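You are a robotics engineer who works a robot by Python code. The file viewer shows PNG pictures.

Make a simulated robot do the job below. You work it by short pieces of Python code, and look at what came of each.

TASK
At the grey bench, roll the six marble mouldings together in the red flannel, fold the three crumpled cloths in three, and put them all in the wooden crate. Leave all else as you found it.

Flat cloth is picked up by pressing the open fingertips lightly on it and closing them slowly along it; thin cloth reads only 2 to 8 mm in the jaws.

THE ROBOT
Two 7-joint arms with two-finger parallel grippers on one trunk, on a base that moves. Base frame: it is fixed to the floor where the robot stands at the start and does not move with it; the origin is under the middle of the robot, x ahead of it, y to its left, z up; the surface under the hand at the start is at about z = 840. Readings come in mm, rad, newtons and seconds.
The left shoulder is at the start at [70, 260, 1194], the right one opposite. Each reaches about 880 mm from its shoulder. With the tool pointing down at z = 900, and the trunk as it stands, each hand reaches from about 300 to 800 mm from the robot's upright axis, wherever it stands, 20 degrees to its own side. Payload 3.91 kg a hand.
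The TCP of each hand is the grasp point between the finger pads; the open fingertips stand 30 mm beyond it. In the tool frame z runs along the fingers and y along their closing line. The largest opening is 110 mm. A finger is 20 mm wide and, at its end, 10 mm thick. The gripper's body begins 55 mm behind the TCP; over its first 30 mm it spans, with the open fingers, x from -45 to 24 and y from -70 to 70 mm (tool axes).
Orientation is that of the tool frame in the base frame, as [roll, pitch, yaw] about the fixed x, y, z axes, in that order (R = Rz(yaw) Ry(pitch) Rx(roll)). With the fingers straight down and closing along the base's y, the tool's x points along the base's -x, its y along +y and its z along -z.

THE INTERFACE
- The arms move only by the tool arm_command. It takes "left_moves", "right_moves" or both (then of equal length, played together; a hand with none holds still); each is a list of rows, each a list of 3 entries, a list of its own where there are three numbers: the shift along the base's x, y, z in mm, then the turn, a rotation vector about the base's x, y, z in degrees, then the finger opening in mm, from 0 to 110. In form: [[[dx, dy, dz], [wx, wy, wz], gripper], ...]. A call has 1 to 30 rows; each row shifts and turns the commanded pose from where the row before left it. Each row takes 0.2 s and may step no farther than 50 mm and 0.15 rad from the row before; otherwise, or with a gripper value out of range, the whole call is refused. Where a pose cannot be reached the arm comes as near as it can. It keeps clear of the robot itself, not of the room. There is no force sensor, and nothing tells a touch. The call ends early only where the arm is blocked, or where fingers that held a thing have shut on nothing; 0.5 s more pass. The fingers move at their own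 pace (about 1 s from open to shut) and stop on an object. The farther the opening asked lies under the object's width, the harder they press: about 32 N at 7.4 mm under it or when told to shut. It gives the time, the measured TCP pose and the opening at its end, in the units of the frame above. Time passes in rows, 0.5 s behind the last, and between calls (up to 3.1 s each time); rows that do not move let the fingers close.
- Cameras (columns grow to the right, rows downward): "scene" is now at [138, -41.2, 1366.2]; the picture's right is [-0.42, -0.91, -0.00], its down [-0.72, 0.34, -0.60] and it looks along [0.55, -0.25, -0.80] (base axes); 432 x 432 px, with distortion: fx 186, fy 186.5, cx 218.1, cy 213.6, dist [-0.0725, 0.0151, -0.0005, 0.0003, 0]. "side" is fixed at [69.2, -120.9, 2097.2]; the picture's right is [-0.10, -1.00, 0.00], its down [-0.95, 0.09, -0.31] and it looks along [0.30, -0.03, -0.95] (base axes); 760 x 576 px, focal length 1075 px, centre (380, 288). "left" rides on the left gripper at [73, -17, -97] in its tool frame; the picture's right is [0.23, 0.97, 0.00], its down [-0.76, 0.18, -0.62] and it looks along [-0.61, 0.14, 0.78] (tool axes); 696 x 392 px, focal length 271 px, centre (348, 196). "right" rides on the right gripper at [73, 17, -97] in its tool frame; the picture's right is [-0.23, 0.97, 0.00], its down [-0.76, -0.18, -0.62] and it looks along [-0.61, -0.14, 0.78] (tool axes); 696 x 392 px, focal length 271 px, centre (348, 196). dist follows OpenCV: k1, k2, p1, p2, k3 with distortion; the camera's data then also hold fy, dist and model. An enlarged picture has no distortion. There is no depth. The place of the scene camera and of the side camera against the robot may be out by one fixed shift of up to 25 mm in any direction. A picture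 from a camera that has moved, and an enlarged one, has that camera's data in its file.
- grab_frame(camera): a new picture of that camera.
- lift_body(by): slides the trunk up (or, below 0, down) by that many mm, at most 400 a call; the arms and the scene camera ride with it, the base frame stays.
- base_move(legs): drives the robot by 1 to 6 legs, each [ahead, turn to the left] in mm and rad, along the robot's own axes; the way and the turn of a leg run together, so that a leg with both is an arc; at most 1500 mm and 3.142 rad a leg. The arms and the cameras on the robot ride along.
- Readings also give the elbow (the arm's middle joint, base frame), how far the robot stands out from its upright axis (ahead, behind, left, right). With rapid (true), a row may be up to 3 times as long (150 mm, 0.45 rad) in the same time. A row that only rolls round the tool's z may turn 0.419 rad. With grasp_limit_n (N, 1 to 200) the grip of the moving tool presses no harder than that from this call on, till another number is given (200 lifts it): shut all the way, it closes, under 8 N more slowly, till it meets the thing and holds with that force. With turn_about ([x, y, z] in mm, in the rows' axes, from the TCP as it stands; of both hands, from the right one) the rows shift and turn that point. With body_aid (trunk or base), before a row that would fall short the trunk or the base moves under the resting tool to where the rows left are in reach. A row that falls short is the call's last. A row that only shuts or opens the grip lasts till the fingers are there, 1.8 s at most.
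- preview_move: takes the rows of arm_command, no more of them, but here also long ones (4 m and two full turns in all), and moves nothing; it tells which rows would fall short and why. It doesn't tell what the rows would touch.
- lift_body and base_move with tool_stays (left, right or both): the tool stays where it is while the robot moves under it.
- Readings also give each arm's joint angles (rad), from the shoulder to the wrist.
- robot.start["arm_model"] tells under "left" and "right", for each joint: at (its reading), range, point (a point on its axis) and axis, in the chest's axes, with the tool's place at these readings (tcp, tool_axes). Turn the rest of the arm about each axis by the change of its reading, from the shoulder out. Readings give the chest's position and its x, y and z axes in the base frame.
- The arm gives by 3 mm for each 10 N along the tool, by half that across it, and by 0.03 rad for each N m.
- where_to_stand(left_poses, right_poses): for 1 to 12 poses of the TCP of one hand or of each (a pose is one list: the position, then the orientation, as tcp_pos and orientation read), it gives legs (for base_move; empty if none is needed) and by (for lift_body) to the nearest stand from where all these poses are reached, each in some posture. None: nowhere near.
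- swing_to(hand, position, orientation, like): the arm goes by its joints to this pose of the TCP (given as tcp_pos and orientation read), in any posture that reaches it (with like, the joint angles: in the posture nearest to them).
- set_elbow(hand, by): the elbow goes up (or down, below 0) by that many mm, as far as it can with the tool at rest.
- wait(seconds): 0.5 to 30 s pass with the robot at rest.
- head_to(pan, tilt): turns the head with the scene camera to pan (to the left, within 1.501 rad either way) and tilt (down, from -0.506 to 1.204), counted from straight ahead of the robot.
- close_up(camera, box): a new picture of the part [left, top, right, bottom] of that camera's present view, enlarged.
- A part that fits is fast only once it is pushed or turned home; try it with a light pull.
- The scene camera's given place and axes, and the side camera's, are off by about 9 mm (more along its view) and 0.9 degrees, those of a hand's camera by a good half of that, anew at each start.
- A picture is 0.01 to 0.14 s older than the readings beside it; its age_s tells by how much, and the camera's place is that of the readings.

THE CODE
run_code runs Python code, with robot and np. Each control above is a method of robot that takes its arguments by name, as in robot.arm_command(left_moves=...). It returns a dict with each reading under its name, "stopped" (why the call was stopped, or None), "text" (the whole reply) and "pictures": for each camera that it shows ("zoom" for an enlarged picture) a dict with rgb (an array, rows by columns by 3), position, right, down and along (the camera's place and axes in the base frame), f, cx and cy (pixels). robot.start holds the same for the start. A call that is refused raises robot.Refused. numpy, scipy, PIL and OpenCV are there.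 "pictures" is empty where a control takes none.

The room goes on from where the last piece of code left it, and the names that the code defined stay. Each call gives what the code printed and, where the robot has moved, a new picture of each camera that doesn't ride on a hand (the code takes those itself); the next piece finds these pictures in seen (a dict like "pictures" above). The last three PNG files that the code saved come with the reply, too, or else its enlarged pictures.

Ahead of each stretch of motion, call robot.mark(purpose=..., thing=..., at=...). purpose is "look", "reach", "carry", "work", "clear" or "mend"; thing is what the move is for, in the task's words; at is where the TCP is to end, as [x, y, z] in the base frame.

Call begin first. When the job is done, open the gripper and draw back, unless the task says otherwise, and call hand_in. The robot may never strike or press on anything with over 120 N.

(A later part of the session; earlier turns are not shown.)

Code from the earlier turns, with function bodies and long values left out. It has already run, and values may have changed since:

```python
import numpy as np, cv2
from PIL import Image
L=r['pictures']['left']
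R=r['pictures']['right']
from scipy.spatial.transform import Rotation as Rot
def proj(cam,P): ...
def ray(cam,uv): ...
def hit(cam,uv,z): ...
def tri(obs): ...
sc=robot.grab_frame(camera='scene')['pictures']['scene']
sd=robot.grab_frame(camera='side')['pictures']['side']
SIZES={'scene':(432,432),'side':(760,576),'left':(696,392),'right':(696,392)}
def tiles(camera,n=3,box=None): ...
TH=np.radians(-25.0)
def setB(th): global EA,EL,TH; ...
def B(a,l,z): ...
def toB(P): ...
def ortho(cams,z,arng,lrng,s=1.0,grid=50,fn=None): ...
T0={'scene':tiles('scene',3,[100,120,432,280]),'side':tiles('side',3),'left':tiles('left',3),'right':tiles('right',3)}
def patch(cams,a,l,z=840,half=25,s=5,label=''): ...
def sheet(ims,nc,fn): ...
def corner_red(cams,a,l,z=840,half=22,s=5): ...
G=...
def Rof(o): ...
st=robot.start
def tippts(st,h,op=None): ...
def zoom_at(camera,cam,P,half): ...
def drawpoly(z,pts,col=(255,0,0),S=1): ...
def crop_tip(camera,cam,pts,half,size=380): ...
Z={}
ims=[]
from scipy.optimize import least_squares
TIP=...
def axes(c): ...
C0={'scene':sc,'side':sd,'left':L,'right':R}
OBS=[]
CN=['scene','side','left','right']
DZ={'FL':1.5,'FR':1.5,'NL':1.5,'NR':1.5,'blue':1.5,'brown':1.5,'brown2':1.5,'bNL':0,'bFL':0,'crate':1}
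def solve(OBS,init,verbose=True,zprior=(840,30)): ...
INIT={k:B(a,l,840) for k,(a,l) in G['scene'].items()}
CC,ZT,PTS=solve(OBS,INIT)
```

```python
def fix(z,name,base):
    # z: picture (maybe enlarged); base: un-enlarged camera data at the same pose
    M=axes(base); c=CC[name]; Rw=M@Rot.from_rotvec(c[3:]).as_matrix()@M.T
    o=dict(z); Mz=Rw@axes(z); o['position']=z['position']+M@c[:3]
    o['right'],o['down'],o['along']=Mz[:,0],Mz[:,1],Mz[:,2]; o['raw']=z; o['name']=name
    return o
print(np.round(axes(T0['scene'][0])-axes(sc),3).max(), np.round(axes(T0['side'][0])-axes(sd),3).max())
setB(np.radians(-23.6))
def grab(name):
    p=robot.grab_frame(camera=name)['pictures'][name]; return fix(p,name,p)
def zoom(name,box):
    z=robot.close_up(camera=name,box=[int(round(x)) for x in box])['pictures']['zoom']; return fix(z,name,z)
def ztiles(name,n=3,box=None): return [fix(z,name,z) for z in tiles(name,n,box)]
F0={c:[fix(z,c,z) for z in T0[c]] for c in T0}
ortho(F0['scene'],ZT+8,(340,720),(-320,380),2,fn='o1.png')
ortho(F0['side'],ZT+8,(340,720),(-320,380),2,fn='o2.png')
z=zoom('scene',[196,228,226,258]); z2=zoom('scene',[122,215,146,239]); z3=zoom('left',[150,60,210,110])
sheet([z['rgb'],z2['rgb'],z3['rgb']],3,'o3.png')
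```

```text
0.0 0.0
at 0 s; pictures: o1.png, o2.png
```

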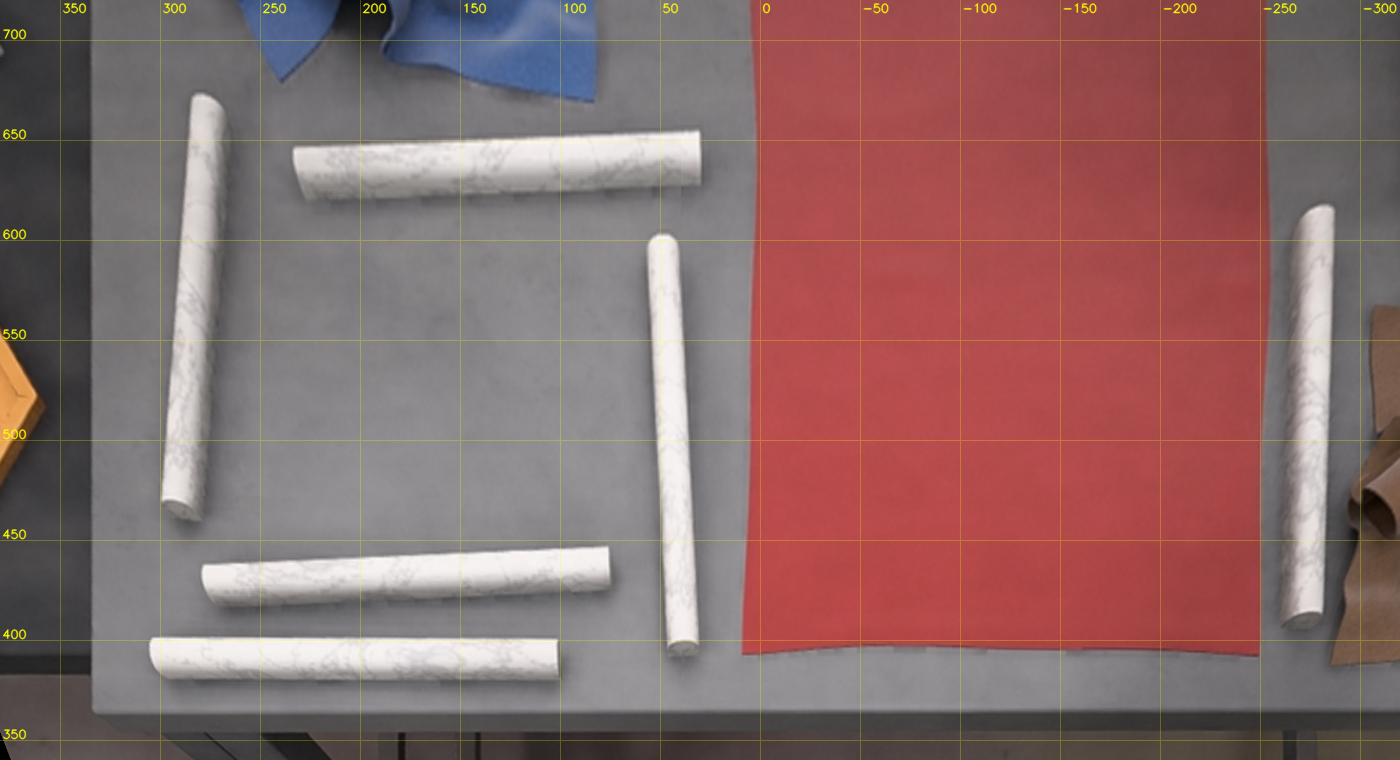

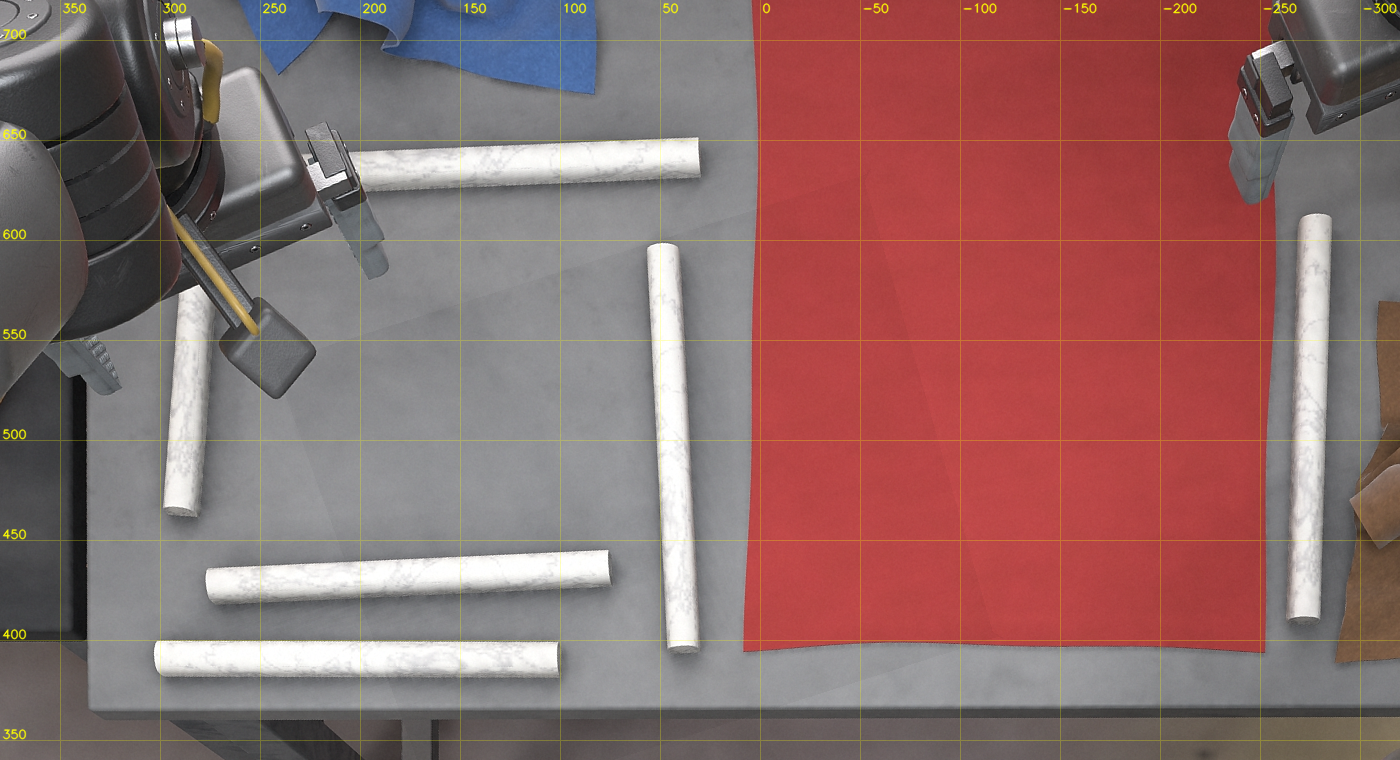

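View /workdir/runs/start0/o3.png

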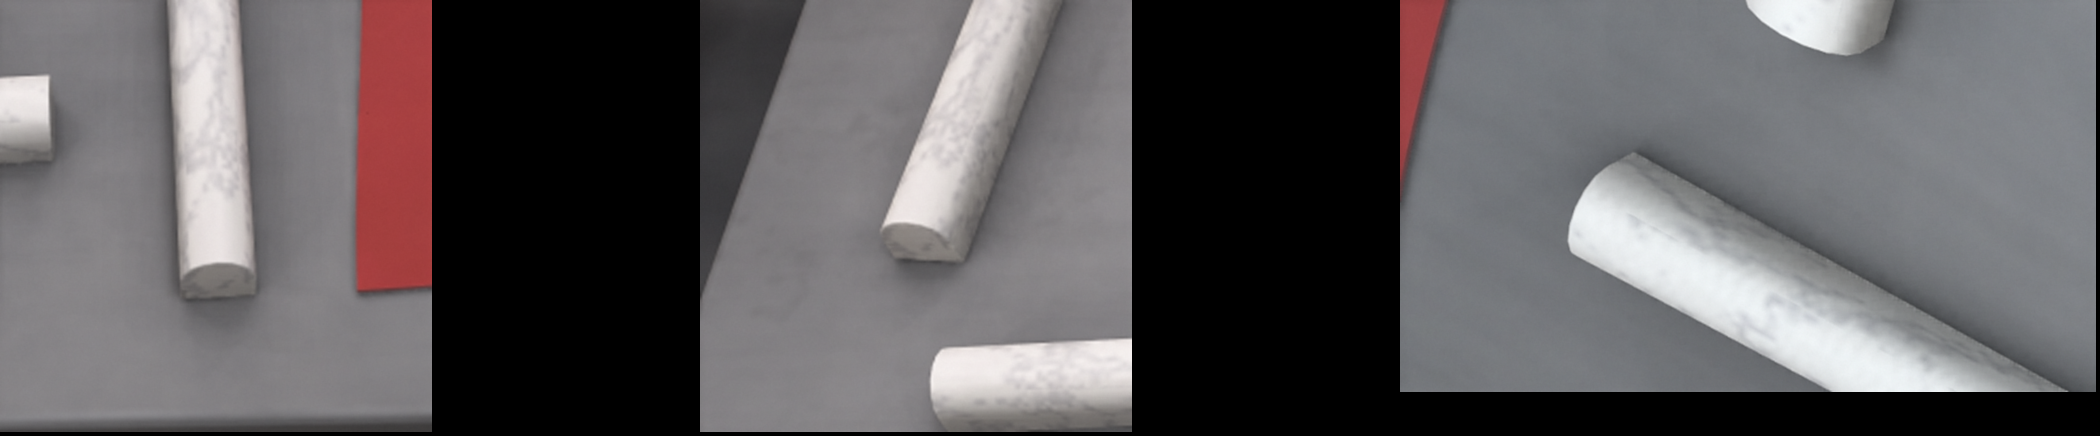

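```python
AM=robot.start['arm_model']
def rodr(ax,t):
    K=np.array([[0,-ax[2],ax[1]],[ax[2],0,-ax[0]],[-ax[1],ax[0],0]]); return np.eye(3)+np.sin(t)*K+(1-np.cos(t))*K@K
ARM={}
for h in AM:
    m=AM[h]; ax=np.array(m['axis']); ax/=np.linalg.norm(ax,axis=1)[:,None]
    u,s,vt=np.linalg.svd(np.array(m['tool_axes']).T)
    ARM[h]=dict(q0=np.array(m['at']),rng=np.array(m['range']),pt=np.array(m['point']),ax=ax,tcp=np.array(m['tcp']),R=u@vt)
def fk(h,q,full=False):
    m=ARM[h]; R_=np.eye(3); t=np.zeros(3); ps=[];axs=[]
    for i in range(7):
        ps.append(R_@m['pt'][i]+t); axs.append(R_@m['ax'][i])
        Ri=rodr(m['ax'][i],q[i]-m['q0'][i]); t=t+R_@(m['pt'][i]-Ri@m['pt'][i]); R_=R_@Ri
    p=R_@m['tcp']+t; Rt=R_@m['R']
    return (p,Rt,np.array(ps),np.array(axs)) if full else (p,Rt)
def ik(h,p,Rt,q,it=80,margin=0.03):
    m=ARM[h]; q=np.array(q,float); lo=m['rng'][:,0]+margin; hi=m['rng'][:,1]-margin
    for k in range(it):
        pp,RR,ps,axs=fk(h,q,True)
        e=np.concatenate([(p-pp)/300,Rot.from_matrix(Rt@RR.T).as_rotvec()])
        if np.linalg.norm(e)<1e-3: return q,0
        J=np.vstack([np.cross(axs,pp-ps).T/300,axs.T])
        for _ in range(3):
            dq=J.T@np.linalg.solve(J@J.T+0.003*np.eye(6),e)
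            bad=((q<=lo+1e-6)&(dq<0))|((q>=hi-1e-6)&(dq>0))
            if not bad.any(): break
            J[:,bad]=0
        dq*=min(1,0.3/max(1e-9,np.abs(dq).max())); q=np.clip(q+dq,lo,hi)
    return q,np.linalg.norm(e)*300
def Rtool(psi,th=None,ta=0,tl=0):
    # psi: camera side, degrees from bench-ahead; ta: fingers lean ahead; tl: fingers lean left
    th=TH if th is None else th
    x=np.array([np.cos(np.radians(psi)),np.sin(np.radians(psi)),0]); z=np.array([0,0,-1.]); M=np.stack([x,np.cross(z,x),z],1)
    M=Rot.from_rotvec(np.radians([tl,-ta,0])).as_matrix()@M
    return rodr([0,0,1],th)@M
for h in ('left','right'):
    p,Rt,ps,axs=fk(h,np.zeros(7),True); print(h,np.round(p),np.round(Rt,2).tolist()); print(np.round(ps)); print(np.round(axs,2))
rng=np.random.default_rng(0)
def reach(h,p,Rt,n=12):
    m=ARM[h]; best=1e9
    for i in range(n):
        q=m['q0'] if i==0 else rng.uniform(m['rng'][:,0],m['rng'][:,1])
        q,e=ik(h,p,Rt,q,50)
        if e==0: return q
    return None
for cz in (1194,1100):
  for ta in (0,20):
    for l in (260,85,-100):
        ok=[a for a in range(250,1000,25) if reach('left',np.array([a,l,868-cz]),Rtool(0,0,ta),5) is not None]
        print(cz,ta,l,ok[0],ok[-1])
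print('base disc',hit(sc,[(210,320),(170,365),(250,330)],200),hit(sd,[(335,500),(410,520)],200))
```

```text
left [  70.  260. -878.] [[-1.0, 0.0, 0.0], [0.0, 1.0, -0.0], [-0.0, -0.0, -1.0]]
[[  70.  188.    0.]
 [  70.  260.   -0.]
 [  70.  260. -114.]
 [ 101.  260. -378.]
 [  70.  260. -610.]
 [  70.  260. -688.]
 [  70.  260. -743.]]
[[ 0. -1.  0.]
 [ 1.  0.  0.]
 [-0.  0.  1.]
 [-0. -1.  0.]
 [ 1. -0.  0.]
 [-0. -1.  0.]
 [-0.  0.  1.]]
right [  70. -260. -878.] [[-1.0, 0.0, 0.0], [0.0, 1.0, -0.0], [-0.0, -0.0, -1.0]]
[[  70. -188.    0.]
 [  70. -260.    0.]
 [  70. -260. -113.]
 [ 101. -260. -378.]
 [  70. -260. -610.]
 [  70. -260. -688.]
 [  70. -260. -743.]]
[[ 0. -1.  0.]
 [-1.  0. -0.]
 [ 0. -0. -1.]
 [-0. -1.  0.]
 [-1. -0. -0.]
 [-0. -1.  0.]
 [ 0. -0. -1.]]
1194 0 260 350 700
1194 0 85 275 675
1194 0 -100 375 525
1194 20 260 500 800
1194 20 85 325 775
1194 20 -100 425 650
1100 0 260 425 750
1100 0 85 325 725
1100 0 -100 275 450
1100 20 260 450 800
1100 20 85 375 800
1100 20 -100 425 575
base disc [[ 281.17494053  -57.72959378  200.        ]
 [ 175.15405209  208.46200722  200.        ]
 [ 143.04226946 -235.01099413  200.        ]] [[ 297.96324561  -64.62116439  200.        ]
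 [ 251.0480894  -191.11065697  200.        ]]
at 0 s; pictures: none, as the robot has not moved
```

```python
ST=robot.start
def pose(h,s=None):
    s=ST if s is None else s
    return np.array(s[h+'_tcp_pos'],float),Rof(s[h+'_orientation'])
def rowto(p0,R0,p1,R1,g):
    return [[float(x) for x in p1-p0],[float(x) for x in np.degrees(Rot.from_matrix(R1@R0.T).as_rotvec())],float(g)]
def emu(P,hd):
    # maps world poses to where they'd be if the robot stood at bench place P with heading hd (deg), seen from the origin
    Rb=rodr([0,0,1],TH+np.radians(hd)); pb=B(P[0],P[1],0)
    return lambda p,R_:(Rb.T@(p-pb),Rb.T@R_)
def eul(R_): return [float(x) for x in Rot.from_matrix(R_).as_euler('xyz')]
ZG=ZT+30
keys={'left':[(566,283,0),(637,131,-90),(431,176,-90),(390,201,-90),(496,44,0),(530,-123,-90),(530,-123,90),(410,-38,90),(745,-38,90)],
      'right':[(511,-274,0),(511,-274,180),(530,-123,-90),(410,-208,-90),(745,-208,-90)]}
for P,hd in (((75,-16),-10),((70,-100),0),((70,-123),0)):
    f=emu(P,hd); print('stand',P,hd)
    for h in keys:
        out=[]
        for a,l,psi in keys[h]:
            p,R_=f(B(a,l,ZG),Rtool(psi))
            o=[]
            for cz in (1194,1140,1090):
                o.append(int(reach(h,p-np.array([0,0,cz]),R_,15) is not None))
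            out.append(((a,l,psi),o))
        print(h,out)
p0,R0=pose('left'); f=emu((70,-123),0); p1,R1=f(B(410,-38,ZG),Rtool(90))
Rm=rodr([0,0,1],np.radians(135))@R0
r=robot.preview_move(left_moves=[rowto(p0,R0,(p0+p1)/2,Rm,60),rowto((p0+p1)/2,Rm,p1,R1,60)])
print(r['text']); print(r.keys())
```

```text
stand (75, -16) -10
left [((566, 283, 0), [1, 1, 1]), ((637, 131, -90), [1, 1, 1]), ((431, 176, -90), [0, 0, 0]), ((390, 201, -90), [0, 0, 0]), ((496, 44, 0), [1, 1, 0]), ((530, -123, -90), [1, 1, 1]), ((530, -123, 90), [1, 1, 1]), ((410, -38, 90), [1, 1, 1]), ((745, -38, 90), [1, 1, 1])]
right [((511, -274, 0), [1, 1, 1]), ((511, -274, 180), [1, 1, 1]), ((530, -123, -90), [1, 1, 1]), ((410, -208, -90), [1, 1, 1]), ((745, -208, -90), [1, 1, 1])]
stand (70, -100) 0
left [((566, 283, 0), [1, 1, 1]), ((637, 131, -90), [1, 1, 1]), ((431, 176, -90), [1, 1, 1]), ((390, 201, -90), [0, 0, 0]), ((496, 44, 0), [1, 1, 1]), ((530, -123, -90), [1, 1, 1]), ((530, -123, 90), [1, 1, 1]), ((410, -38, 90), [1, 1, 1]), ((745, -38, 90), [1, 1, 1])]
right [((511, -274, 0), [1, 1, 1]), ((511, -274, 180), [0, 0, 0]), ((530, -123, -90), [1, 1, 1]), ((410, -208, -90), [1, 1, 0]), ((745, -208, -90), [1, 1, 1])]
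stand (70, -123) 0
left [((566, 283, 0), [1, 1, 1]), ((637, 131, -90), [1, 1, 1]), ((431, 176, -90), [1, 1, 1]), ((390, 201, -90), [1, 0, 0]), ((496, 44, 0), [1, 1, 1]), ((530, -123, -90), [1, 1, 1]), ((530, -123, 90), [1, 1, 1]), ((410, -38, 90), [1, 1, 1]), ((745, -38, 90), [1, 1, 1])]
right [((511, -274, 0), [0, 1, 0]), ((511, -274, 180), [0, 1, 0]), ((530, -123, -90), [1, 1, 1]), ((410, -208, -90), [1, 1, 1]), ((745, -208, -90), [1, 1, 1])]
every row is in reach
dict_keys(['stopped', 'text', 'every row is in reach', 'pictures'])
at 0 s; pictures: scene, side
```

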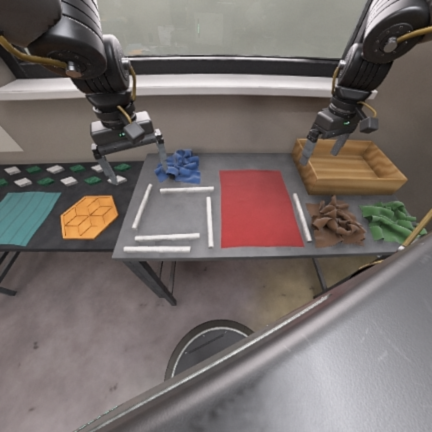

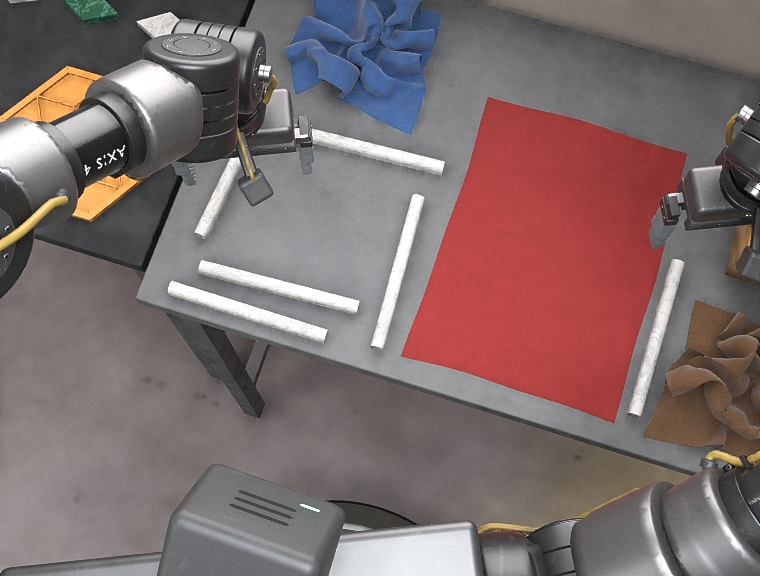

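```python
def prev_seq(seq,f=None,s=None):
    # seq: {hand:[(p,R,g),...]} equal lengths
    kw={}
    for h,lst in seq.items():
        p0,R0=pose(h,s); rows=[]
        for p,R_,g in lst:
            if f: p,R_=f(p,R_)
            rows.append(rowto(p0,R0,p,R_,g)); p0,R0=p,R_
        kw[h+'_moves']=rows
    try: return robot.preview_move(**kw)['text']
    except robot.Refused as e: return 'REFUSED '+str(e)
def W(a,l,dz,psi,g=60,ta=0,tl=0): return (B(a,l,ZG+dz),Rtool(psi,None,ta,tl),g)
for P,hd in (((75,-16),-10),((70,-123),0),((40,-123),0),((40,-9),-10),((0,0),-10)):
    f=emu(P,hd); print('stand',P,hd)
    seq={'left':[W(560,200,120,-90),W(566,283,0,0),W(637,131,0,-90),W(431,176,0,-90),W(530,-123,0,-90),W(496,44,0,0),W(410,201,0,-90),W(530,-123,20,-90),W(500,0,100,0),W(410,-38,0,90),W(745,-38,0,90)]}
    print(prev_seq(seq,f))
    seq={'right':[W(511,-274,100,-90),W(511,-274,0,0),W(530,-123,30,-90),W(410,-208,0,-90),W(745,-208,0,-90)]}
    print(prev_seq(seq,f))
```

```text
stand (75, -16) -10
left hand would fall short: row 7 (row 7: joint 3, 4 at its end (1 is at the shoulder); short by 39.0 mm and 0.332 rad; another posture of the arm reaches the last pose; with body_aid the robot looks for a place from which the rows are in reach)
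right hand would fall short: row 1, 2, 3, 4, 5 (row 1: joint 1, 2 at its end (1 is at the shoulder); short by 56.0 mm and 0.279 rad; another posture of the arm reaches the last pose; with body_aid the robot looks for a place from which the rows are in reach)
stand (70, -123) 0
every row is in reach
right hand would fall short: row 1, 2, 3, 4, 5 (row 1: joint 1, 2 at its end (1 is at the shoulder); short by 73.0 mm and 0.314 rad; another posture of the arm reaches the last pose; with body_aid the robot looks for a place from which the rows are in reach)
stand (40, -123) 0
left hand would fall short: row 11 (row 11: joint 3 at its end (1 is at the shoulder); short by 19.0 mm and 0.0 rad; another posture of the arm reaches the last pose; with body_aid the robot looks for a place from which the rows are in reach)
right hand would fall short: row 1, 2, 3, 4, 5 (row 1: joint 1, 2 at its end (1 is at the shoulder); short by 80.0 mm and 0.349 rad; another posture of the arm reaches the last pose; with body_aid the robot looks for a place from which the rows are in reach)
stand (40, -9) -10
left hand would fall short: row 11 (row 11: joint 3 at its end (1 is at the shoulder); short by 11.0 mm and 0.0 rad; another posture of the arm reaches the last pose; with body_aid the robot looks for a place from which the rows are in reach)
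right hand would fall short: row 1, 2, 3, 4, 5 (row 1: joint 1, 2 at its end (1 is at the shoulder); short by 69.0 mm and 0.367 rad; the last pose is in reach with the trunk moved by -50.0 mm; with body_aid the robot looks for a place from which the rows are in reach)
stand (0, 0) -10
left hand would fall short: row 11 (row 11: joint 3 at its end (1 is at the shoulder); short by 56.0 mm and 0.0 rad; the last pose is in reach with the trunk moved by -100.0 mm; with body_aid the robot looks for a place from which the rows are in reach)
right hand would fall short: row 1, 2, 3, 4, 5 (row 1: joint 1, 2 at its end (1 is at the shoulder); short by 86.0 mm and 0.436 rad; no clear posture reaches the last pose from here; it does with the base 100.0 mm ahead and 0.0 to the left; with body_aid the robot looks for a place from which the rows are in reach)
at 0 s; pictures: scene, side
```

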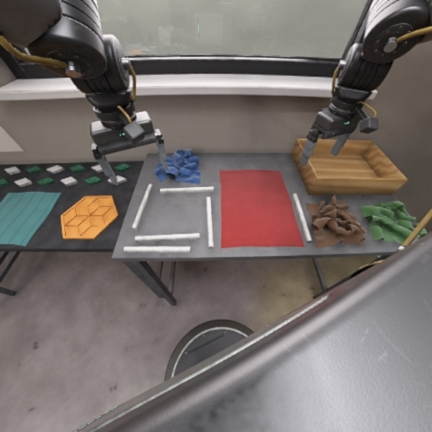

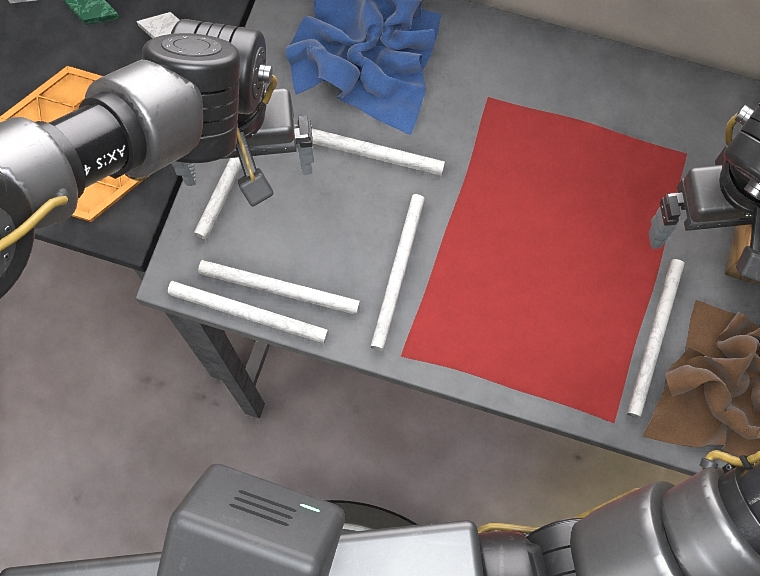

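```python
RNG=np.array(AM['left']['range'])
def allik(h,p,Rt,dphi=4):
    # p,Rt in chest frame; returns all solutions (N,7) ignoring limits (mirror trick for the right arm)
    if h=='right':
        Mi=np.diag([1,-1,1.]); p=Mi@p; Rt=Mi@Rt@np.diag([1,-1,1.])
    S=np.array([69.8,260.2,0]); zt=Rt[:,2]; W6=p-190*zt
    R7=Rt@np.diag([-1,1,-1.])   # frame of link 7 (identity at zero)
    q7=np.radians(np.arange(-171,172,dphi)); q6=np.linspace(-2.2,2.2,221)
    c,s=np.cos(q7),np.sin(q7)
    X6=c[:,None]*R7[:,0]-s[:,None]*R7[:,1]; Y6=s[:,None]*R7[:,0]+c[:,None]*R7[:,1]; Z6=R7[:,2]
    def f(X6,q6):
        c6,s6=np.cos(q6)[...,None],np.sin(q6)[...,None]
        X5=c6*X6-s6*Z6; Z5=s6*X6+c6*Z6
        r=W6+78*Z5-S; d=np.linalg.norm(r,axis=-1)
        l1=np.hypot(378,31.);l2=np.hypot(232,31.);off=np.arctan2(31,378)+np.arctan2(31,232)
        cs=(d*d-l1*l1-l2*l2)/(2*l1*l2); q4=np.arccos(np.clip(cs,-1,1))+off
        rx=31*np.cos(q4)-378*np.sin(q4)-31; rz=-31*np.sin(q4)-378*np.cos(q4)-232
        return np.where(np.abs(cs)<1,(r*X5).sum(-1)-rx,np.nan),X5,Z5,r,q4,rx,rz
    F=f(X6[:,None,:],np.broadcast_to(q6,(len(q7),len(q6))))[0]
    i,j=np.nonzero(F[:,:-1]*F[:,1:]<0)
    if len(i)==0: return np.zeros((0,7))
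    t=F[i,j]/(F[i,j]-F[i,j+1]); a6=q6[j]+t*(q6[1]-q6[0])
    _,X5,Z5,r,q4,rx,rz=f(X6[i],a6)
    Z4=(r-(r*X5).sum(1)[:,None]*X5); Z4/=np.linalg.norm(Z4,axis=1)[:,None]; Z4*=np.sign(rz)[:,None]
    Y4=np.cross(Z4,X5); q5=np.arctan2(-(Z5*Y4).sum(1),(Z5*Z4).sum(1))
    c4,s4=np.cos(q4)[:,None],np.sin(q4)[:,None]
    X3=c4*X5-s4*Z4; Z3=s4*X5+c4*Z4
    E=Rot.from_matrix(np.stack([X3,Y4,Z3],-1)).as_euler('YXZ')
    wr=lambda x:(x+np.pi)%(2*np.pi)-np.pi
    A=np.stack([-E[:,0],E[:,1],E[:,2],q4,q5,a6,q7[i]],1)
    Bb=A.copy(); Bb[:,0]=wr(A[:,0]+np.pi); Bb[:,1]=wr(np.pi-A[:,1]); Bb[:,2]=wr(A[:,2]+np.pi)
    return np.vstack([A,Bb])
def margin(Q): return np.minimum(Q-RNG[:,0],RNG[:,1]-Q).min(1)
import warnings; warnings.filterwarnings('ignore')
for h in ('left','right'):
    p,Rt=fk(h,ARM[h]['q0']); Q=allik(h,p,Rt,1); k=np.argmin(np.abs(Q-ARM[h]['q0']).max(1)); print(np.round(Q[k],2),ARM[h]['q0'])
for tgt in ((440,150),(340,85),(675,85),(460,0),(500,400)):
    Q=allik('left',np.array([*tgt,867-1194]),Rtool(0,0),8); m=margin(Q); print(tgt)
    for q,mm in zip(Q[m>0],m[m>0]): print('   ',np.round(q,2),round(mm,2),np.round(fk('left',q,True)[2][3]))
```

```text
[ 2.38 -0.2  -2.43  1.53 -0.52  0.83 -2.88] [ 2.38499 -0.2063  -2.43892  1.53345 -0.50981  0.82624 -2.87334]
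[-0.38  2.28  0.23  2.02 -1.05  0.48  2.37] [-0.37804  2.28307  0.22689  2.02161 -1.04423  0.477    2.37452]
(440, 150)
    [ 1.78  0.31 -2.14  2.04 -1.03 -0.03  0.09] 0.43 [434. 351.  61.]
(340, 85)
(675, 85)
    [ 0.93 -0.22 -0.22  0.91  0.16 -1.86 -2.98] 0.02 [ 382.  169. -196.]
    [ 0.92 -0.23 -0.16  0.92 -0.02 -1.86 -2.84] 0.14 [ 382.  170. -197.]
    [ 0.93 -0.23 -0.1   0.91 -0.2  -1.86 -2.71] 0.14 [ 383.  171. -195.]
    [ 0.94 -0.23 -0.04  0.88 -0.38 -1.86 -2.57] 0.15 [ 385.  172. -192.]
    [ 0.96 -0.23  0.02  0.84 -0.55 -1.86 -2.43] 0.15 [ 390.  173. -185.]
    [ 0.99 -0.23  0.06  0.78 -0.71 -1.85 -2.29] 0.16 [ 395.  176. -176.]
    [ 1.03 -0.22  0.09  0.71 -0.87 -1.82 -2.15] 0.18 [ 403.  180. -164.]
    [ 1.08 -0.2   0.09  0.6  -1.01 -1.78 -2.01] 0.2 [ 411.  187. -149.]
    [ 1.15 -0.17  0.03  0.46 -1.13 -1.68 -1.87] 0.23 [ 422.  196. -125.]
    [ 1.56 -0.24 -2.38  0.41 -1.16  0.71 -0.75] 0.16 [431. 148. -28.]
    [ 1.61 -0.21 -2.42  0.57 -1.04  0.72 -0.61] 0.14 [437. 163. -11.]
    [ 1.65 -0.19 -2.51  0.68 -0.91  0.75 -0.47] 0.06 [439. 170.   4.]
    [ 1.64 -0.37  2.53  0.66  0.94  0.74  1.06] 0.03 [430. 141.   1.]
    [ 1.6  -0.35  2.42  0.54  1.07  0.71  1.2 ] 0.05 [433. 149. -14.]
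    [ 1.54 -0.31  2.37  0.37  1.18  0.73  1.34] 0.1 [436. 167. -33.]
    [ 1.22 -0.39 -0.05  0.29  1.2  -1.48  2.32] 0.02 [409. 117. -91.]
    [ 1.11 -0.33 -0.29  0.5   1.1  -1.71  2.46] 0.07 [ 401.  130. -131.]
    [ 1.05 -0.29 -0.37  0.63  0.98 -1.79  2.6 ] 0.11 [ 397.  143. -152.]
    [ 1.01 -0.26 -0.38  0.72  0.84 -1.83  2.74] 0.14 [ 393.  152. -167.]
    [ 0.98 -0.24 -0.36  0.8   0.68 -1.85  2.88] 0.12 [ 389.  160. -178.]
(460, 0)
    [ 1.6  -0.01 -1.84  1.65 -1.3   0.01  0.09] 0.17 [448. 226.   3.]
    [ 1.82 -0.11 -2.19  1.71 -0.9   0.17  0.23] 0.29 [436. 193.  76.]
    [ 1.98 -0.25 -2.46  1.74 -0.55  0.25  0.37] 0.11 [411. 148. 123.]
(500, 400)
    [ 1.66  0.9  -1.95  1.73 -1.26  0.01 -0.75] 0.21 [326. 540.  12.]
    [ 1.98  0.73 -2.56  1.79 -0.82  0.15 -0.61] 0.0 [348. 501.  92.]
    [ 1.92 -0.1   2.42  1.8   0.72  0.18 -0.05] 0.15 [434. 243. 106.]
    [ 1.7  -0.25  2.02  1.75  1.14  0.05  0.09] 0.15 [442. 194.  36.]
at 0 s; pictures: none, as the robot has not moved
```

```python
def marg6(Q): return np.minimum(Q-RNG[:,0],RNG[:,1]-Q)[:,:6].min(1)
def bestA(h,p,Rt,dphi=1):
    Q=allik(h,p,Rt,dphi)
    Q=Q[(Q[:,2]<-1.0)&(Q[:,0]>0.5)]
    if len(Q)==0: return None,-9
    m=margin(Q); k=np.argmax(m); return Q[k],m[k]
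ls=list(range(550,-251,-100))
for cz,tz in ((1260,867),(1194,867),(1120,867),(1050,867),(1194,1150),(1120,1150)):
    print('chest',cz,'tcp z',tz); print('      '+' '.join(f'{l:5d}' for l in ls))
    for a in range(800,249,-50):
        o=[]
        for l in ls:
            q,m=bestA('left',np.array([a,l,tz-cz]),Rtool(0,0),1.5); o.append(f'{m:5.2f}' if m>0 else '    .')
        print(f'{a:5d} '+' '.join(o))
```

```text
chest 1260 tcp z 867
        550   450   350   250   150    50   -50  -150  -250
  800     .     .     .     .     .     .     .     .     .
  750     .     .     .     .     .     .     .     .     .
  700     .     .     .     .     .     .     .     .     .
  650     .  0.37  0.39  0.40  0.39  0.14     .     .     .
  600  0.38  0.42  0.42  0.42  0.41  0.33     .     .     .
  550  0.42  0.43  0.42  0.44  0.42  0.40  0.15     .     .
  500  0.40  0.42  0.43  0.41  0.43  0.43  0.21     .     .
  450  0.41  0.39  0.38  0.39  0.40  0.43  0.23     .     .
  400  0.40  0.39  0.32  0.38  0.36  0.43  0.22     .     .
  350  0.38  0.33  0.23     .  0.29  0.36  0.19     .     .
  300  0.31  0.20  0.12  0.08  0.15  0.31  0.15     .     .
  250  0.39     .  0.00     .  0.03     .  0.08     .     .
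chest 1194 tcp z 867
        550   450   350   250   150    50   -50  -150  -250
  800     .     .     .     .     .     .     .     .     .
  750     .     .     .     .     .     .     .     .     .
  700     .     .  0.06  0.18  0.00     .     .     .     .
  650     .  0.32  0.35  0.37  0.37  0.20     .     .     .
  600  0.32  0.36  0.38  0.38  0.39  0.35  0.03     .     .
  550  0.34  0.36  0.36  0.38  0.39  0.41  0.18     .     .
  500  0.33  0.33  0.34  0.37  0.40  0.44  0.22     .     .
  450  0.29  0.32  0.28  0.34  0.42  0.44  0.24     .     .
  400  0.26  0.28  0.21  0.27  0.31  0.41  0.22     .     .
  350  0.16  0.25  0.12  0.10  0.06  0.33  0.18     .     .
  300  0.10     .     .     .  0.03     .  0.12     .     .
  250     .     .     .     .     .  0.08  0.04     .     .
chest 1120 tcp z 867
        550   450   350   250   150    50   -50  -150  -250
  800     .     .     .     .     .     .     .     .     .
  750     .     .     .     .     .     .     .     .     .
  700     .     .  0.08  0.22  0.06     .     .     .     .
  650     .  0.25  0.30  0.32  0.33  0.22     .     .     .
  600  0.23  0.27  0.32  0.35  0.38  0.36  0.06     .     .
  550  0.23  0.29  0.33  0.35  0.38  0.41  0.18     .     .
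  500  0.19  0.22  0.27  0.33  0.39  0.45  0.24     .     .
  450  0.14  0.16  0.23  0.37  0.37  0.43  0.25     .     .
  400  0.10  0.12  0.14     .  0.25  0.42  0.25  0.00     .
  350  0.00     .  0.05  0.01  0.09  0.26  0.22     .     .
  300     .  0.03     .     .     .  0.12  0.16     .     .
  250     .     .     .     .     .  0.01  0.06     .     .
chest 1050 tcp z 867
        550   450   350   250   150    50   -50  -150  -250
  800     .     .     .     .     .     .     .     .     .
  750     .     .     .     .     .     .     .     .     .
  700     .     .     .  0.09     .     .     .     .     .
  650     .  0.17  0.24  0.28  0.29  0.21     .     .     .
  600  0.13  0.21  0.27  0.31  0.35  0.34  0.05     .     .
  550  0.15  0.19  0.28  0.32  0.38  0.42  0.18     .     .
  500  0.13  0.16  0.25  0.35  0.41  0.45  0.24     .     .
  450  0.05  0.13  0.24  0.24  0.42  0.48  0.27     .     .
  400     .  0.02     .  0.08     .  0.40  0.27  0.01     .
  350     .     .  0.02     .  0.07  0.24  0.25  0.00     .
  300     .     .     .     .     .  0.11  0.20     .     .
  250     .     .     .     .     .     .  0.12     .     .
chest 1194 tcp z 1150
        550   450   350   250   150    50   -50  -150  -250
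  800     .     .     .     .     .     .     .     .     .
  750     .     .     .     .     .     .     .     .     .
  700     .     .     .     .     .     .     .     .     .
  650     .     .  0.00  0.10  0.11     .     .     .     .
  600     .  0.03  0.12  0.20  0.27  0.26  0.00     .     .
  550     .  0.05  0.17  0.25  0.34  0.36  0.10     .     .
  500     .  0.05  0.16  0.28  0.36  0.44  0.21     .     .
  450     .  0.04  0.19  0.33  0.43  0.48  0.27     .     .
  400     .     .  0.01  0.17  0.35  0.48  0.31  0.03     .
  350     .     .  0.02  0.11  0.18  0.36  0.32  0.05     .
  300     .     .     .     .  0.04  0.22  0.32  0.06     .
  250     .     .     .     .     .  0.11  0.30  0.06     .
chest 1120 tcp z 1150
        550   450   350   250   150    50   -50  -150  -250
  800     .     .     .     .     .     .     .     .     .
  750     .     .     .     .     .     .     .     .     .
  700     .     .     .     .     .     .     .     .     .
  650     .     .     .     .     .     .     .     .     .
  600     .     .     .  0.08  0.14  0.03     .     .     .
  550     .     .  0.07  0.18  0.27  0.30  0.06     .     .
  500     .     .  0.09  0.24  0.32  0.40  0.14     .     .
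  450     .     .  0.09  0.26  0.35  0.39  0.23     .     .
  400     .     .  0.10  0.24  0.32  0.37  0.30  0.01     .
  350     .     .     .  0.13  0.26  0.36  0.34  0.06     .
  300     .     .     .  0.04     .  0.36  0.36  0.09     .
  250     .     .     .     .  0.07  0.26  0.36  0.11     .
at 0 s; pictures: none, as the robot has not moved
```

```python
def upd(r):
    global ST
    if 'left_tcp_pos' in r: ST=r
    return r
def show(r=None):
    r=ST if r is None else r
    for h in ('left','right'):
        p,R_=pose(h,r); psi=np.degrees(np.arctan2(R_[:,0]@EL,R_[:,0]@EA))
        print(h,'B',np.round(toB(p),1),'psi %.1f'%psi,'lean',np.round(np.degrees(np.arcsin(toB(R_[:,2])[:2])),1),'open',r[h+'_opening'],'q',r[h+'_joint angles'])
    print('t',r['time_s'],'stopped',r['stopped'],'base',r['robot x, y, heading'],'chest',r['chest position'])
tp=np.array([450,-280,1050.]); Rt=Rtool(0,0)
q,m=bestA('right',tp-np.array([0,0,1194]),Rt,0.5); print(np.round(q,2),m)
robot.mark(purpose='reach',thing='marble moulding right of the flannel',at=tp.tolist())
r=upd(robot.swing_to(hand='right',position=tp.tolist(),orientation=eul(Rt),like=q.tolist())); show()
robot.mark(purpose='look',thing='floor to the right, before driving',at=tp.tolist())
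r=upd(robot.head_to(pan=-1.3,tilt=0.6))
Image.fromarray(r['pictures']['scene']['rgb']).resize((864,864),Image.LANCZOS).save('a.png')
Rr=grab('right'); Image.fromarray(Rr['rgb']).save('b.png')
```

```text
[ 2.3   0.65 -2.22  2.14 -1.13  0.39 -0.18] 0.3322554313213386
left B [ 485.7  205.6 1086. ] psi -156.4 lean [-0.1  0. ] open 110.2 q [2.384, -0.208, -2.44, 1.532, -0.51, 0.826, -2.873]
right B [ 524.5  -76.6 1049.6] psi 23.5 lean [-0.1  0.2] open 110.2 q [2.271, 0.668, -2.164, 2.14, -1.176, 0.382, -0.185]
t 5.5 stopped None base [2.0, -1.0, -0.003] chest [0.2, -0.1, 1193.9]
Traceback (most recent call last):
  File "code13", line 18, in <module>
    Image.fromarray(r['pictures']['scene']['rgb']).resize((864,864),Image.LANCZOS).save('a.png')
                    ~~~~~~~~~~~~~^^^^^^^^^
KeyError: 'scene'
at 7 s; pictures: scene, side
```

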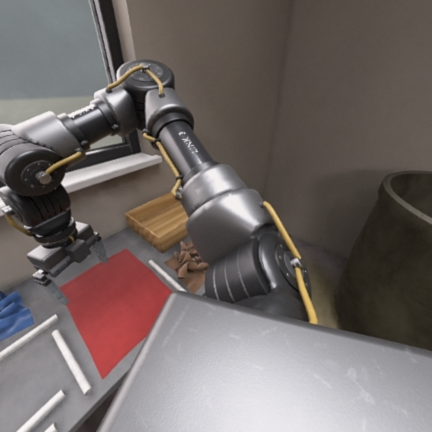

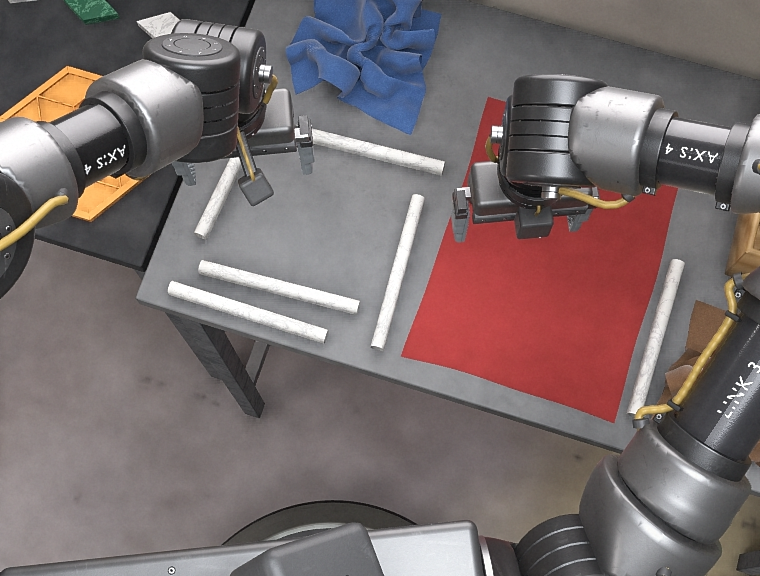

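```python
s1=grab('scene'); Rr=grab('right')
z=zoom('scene',[280,150,432,360]); 
Image.fromarray(z['rgb']).resize((864,864),Image.LANCZOS).save('a.png')
Image.fromarray(Rr['rgb']).resize((1392,784),Image.LANCZOS).save('b.png')
print(s1['position'],toB(s1['position']))
for uv in [(380,185),(345,265),(338,300),(345,325),(430,200),(400,200)]:
    d=ray(s1,uv)[0]; print(uv,np.round(toB(d),3),[np.round(toB(hit(s1,uv,zz)[0])[:2]).tolist() for zz in (0,300,600,800)])
print('wall corner',[np.round(toB(hit(s1,(272,200),zz)[0])[:2]).tolist() for zz in (0,)])
```

```text
[  92.56071129 -112.30867081 1390.24290343] [ 129.78185375  -65.85888892 1390.24290343]
(380, 185) [-0.102 -0.946 -0.308] [[-330.0, -4328.0], [-231.0, -3409.0], [-132.0, -2489.0], [-66.0, -1876.0]]
(345, 265) [-0.111 -0.768 -0.63 ] [[-116.0, -1761.0], [-63.0, -1395.0], [-10.0, -1029.0], [25.0, -786.0]]
(338, 300) [-0.142 -0.661 -0.736] [[-139.0, -1315.0], [-81.0, -1045.0], [-23.0, -776.0], [16.0, -596.0]]
(345, 325) [-0.199 -0.596 -0.778] [[-226.0, -1130.0], [-149.0, -901.0], [-72.0, -671.0], [-21.0, -518.0]]
(430, 200) [-0.26  -0.916 -0.306] [[-1052.0, -4222.0], [-797.0, -3325.0], [-542.0, -2428.0], [-372.0, -1830.0]]
(400, 200) [-0.184 -0.923 -0.339] [[-626.0, -3855.0], [-463.0, -3037.0], [-300.0, -2220.0], [-191.0, -1674.0]]
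wall corner [[1002.0, -2453.0]]
at 7 s; pictures: a.png, b.png
```

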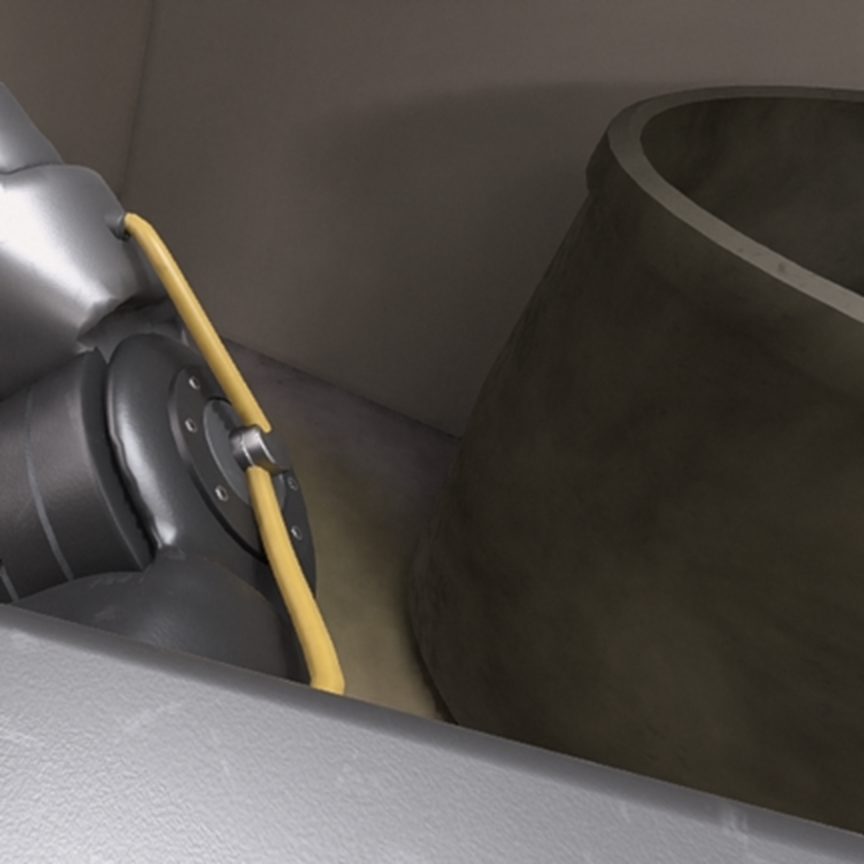

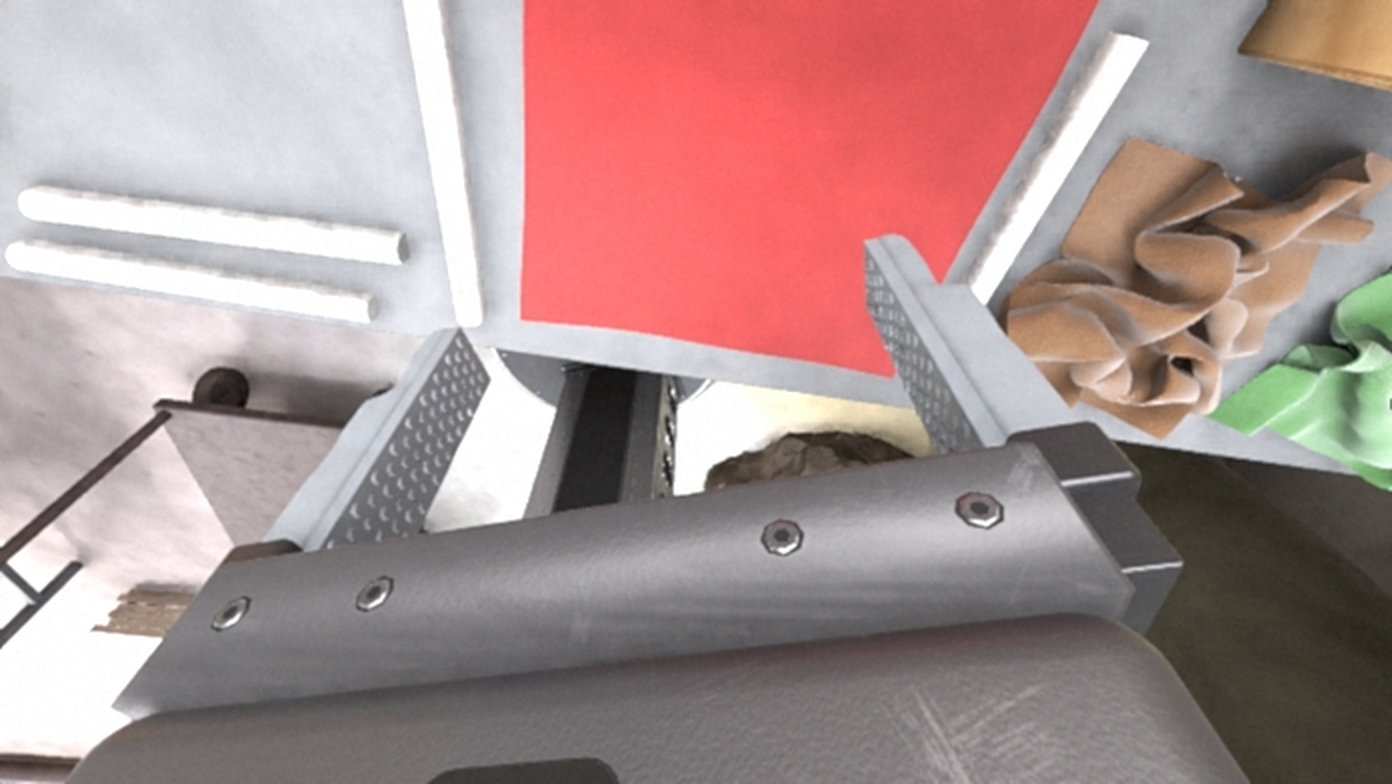

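```python
def base_state(s=None):
    s=ST if s is None else s
    c=np.array(s['chest position']); ax=np.array(s['chest axes']); return c, np.arctan2(ax[0][1],ax[0][0])
wrap=lambda x:(x+np.pi)%(2*np.pi)-np.pi
def legs_to(a,l,hd,back=False):
    c,th=base_state(); t=B(a,l,0)[:2]-c[:2]; d=np.linalg.norm(t); dirn=np.arctan2(t[1],t[0])
    if back: dirn=wrap(dirn+np.pi); d=-d
    return [[0.,float(wrap(dirn-th))],[float(d),0.],[0.,float(wrap(TH+np.radians(hd)-dirn))]]
lg=legs_to(70,-123,0); print(lg)
robot.mark(purpose='reach',thing='marble mouldings and red flannel',at=B(597,-129,1086).tolist())
r=upd(robot.base_move(legs=lg)); show(); print(r['text'])
r=upd(robot.head_to(pan=0.0,tilt=0.95))
c,th=base_state(); print(toB(c),np.degrees(th-TH))
```

```text
[[0.0, -1.4665592417136377], [141.30401337813447, 0.0], [0.0, 1.0546615382429758]]
left B [ 597.5 -123.1 1086.5] psi -179.5 lean [-0.1  0.2] open 110.2 q [2.384, -0.206, -2.438, 1.534, -0.51, 0.827, -2.873]
right B [ 523.3 -398.4 1049.3] psi 0.5 lean [-0.1  0.1] open 110.2 q [2.267, 0.67, -2.162, 2.136, -1.182, 0.384, -0.187]
t 14.8 stopped None base [19.0, -143.7, -0.401] chest [15.7, -140.6, 1193.9]
time_s: 14.8
left_tcp_pos: [498.3, -352.0, 1086.5]
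left_orientation: [3.138, -0.002, 2.738]
left_opening: 110.2
left_joint angles: [2.384, -0.206, -2.438, 1.534, -0.51, 0.827, -2.873]
left_elbow: [391.0, -122.0, 1444.0]
right_tcp_pos: [320.0, -574.6, 1049.3]
right_orientation: [-3.14, 0.002, -0.403]
right_opening: 110.2
right_joint angles: [2.267, 0.67, -2.162, 2.136, -1.182, 0.384, -0.187]
right_elbow: [126.0, -702.0, 1381.0]
trunk travel left (down, up): [-704.0, 236.0]
robot x, y, heading: [19.0, -143.7, -0.401]
stands out: [580.0, 280.0, 330.0, 560.0]
chest position: [15.7, -140.6, 1193.9]
chest axes: [[0.9203, -0.3911, 0.0], [0.3911, 0.9203, 0.0008], [-0.0003, -0.0007, 1.0]]
head pan, tilt: [-1.302, 0.602]
[  70.89394078 -121.80512781 1193.9       ] 0.5451094527520443
at 17 s; pictures: scene, side
```

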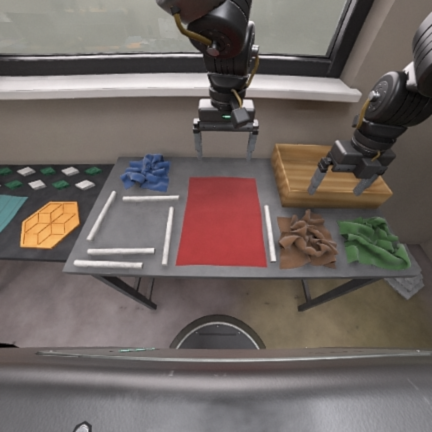

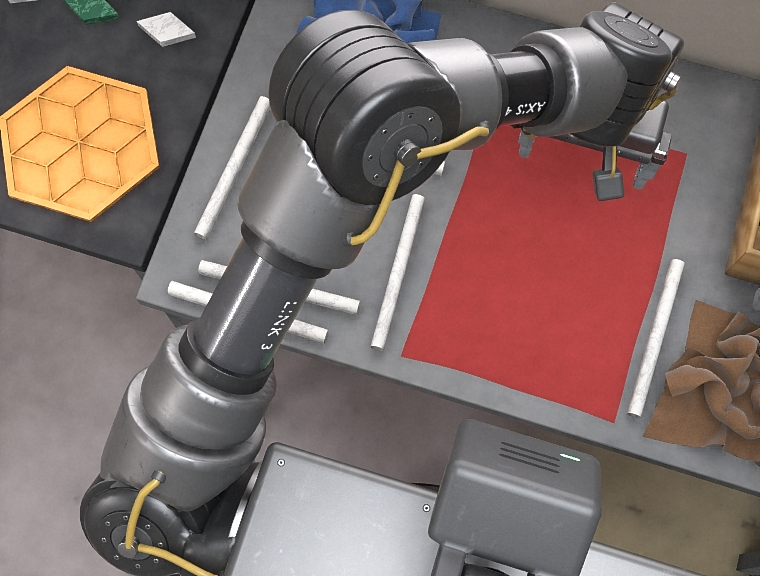

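```python
def inview(cam,P,m=6):
    uv=proj(cam,P)[0]; H,W=cam['rgb'].shape[:2]; return m<uv[0]<W-m and m<uv[1]<H-m
def zoomP(name,cam,P,mm=40):
    d=np.linalg.norm(P-cam['position']); half=max(mm/d*cam['f']*1.3,SIZES[name][1]/12)
    uv=proj(cam['raw'] if False else cam,P)[0]; W_,H_=SIZES[name]
    return zoom(name,[max(0,uv[0]-half),max(0,uv[1]-half),min(W_,uv[0]+half),min(H_,uv[1]+half)])
def check(names,keys,fn,half=15,s=7,nc=6):
    ims=[];out={}
    for n in names:
        cam=grab(n)
        for k in keys:
            P=np.array([*PTS[k],ZT+DZ.get(k,0)])
            if not inview(cam,P): continue
            z=zoomP(n,cam,P); a,l,zz=toB(P); o=ortho(z,zz,(a-half,a+half),(l-half,l+half),s,grid=0)
            cc=half*s
            for t in range(-10,11,5):
                cv2.line(o,(cc+t*s,cc-3),(cc+t*s,cc+3),(255,255,0),1); cv2.line(o,(cc-3,cc+t*s),(cc+3,cc+t*s),(255,255,0),1)
            cv2.putText(o,n+' '+k,(4,o.shape[0]-6),0,0.5,(0,255,255),1,cv2.LINE_AA); ims.append(o); out[n,k]=(cam,P)
    sheet(ims,nc,fn); return out
CK=check(['scene','left','right'],list(PTS),'o1.png')
print(list(CK))
```

```text
[('scene', 'FL'), ('scene', 'FR'), ('scene', 'NL'), ('scene', 'NR'), ('scene', 'bFL'), ('scene', 'bNL'), ('scene', 'blue'), ('scene', 'brown'), ('scene', 'brown2'), ('scene', 'crate'), ('left', 'FL'), ('left', 'FR'), ('left', 'bFL'), ('left', 'blue'), ('left', 'crate'), ('right', 'NL'), ('right', 'NR'), ('right', 'brown'), ('right', 'brown2')]
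at 17 s; pictures: o1.png
```

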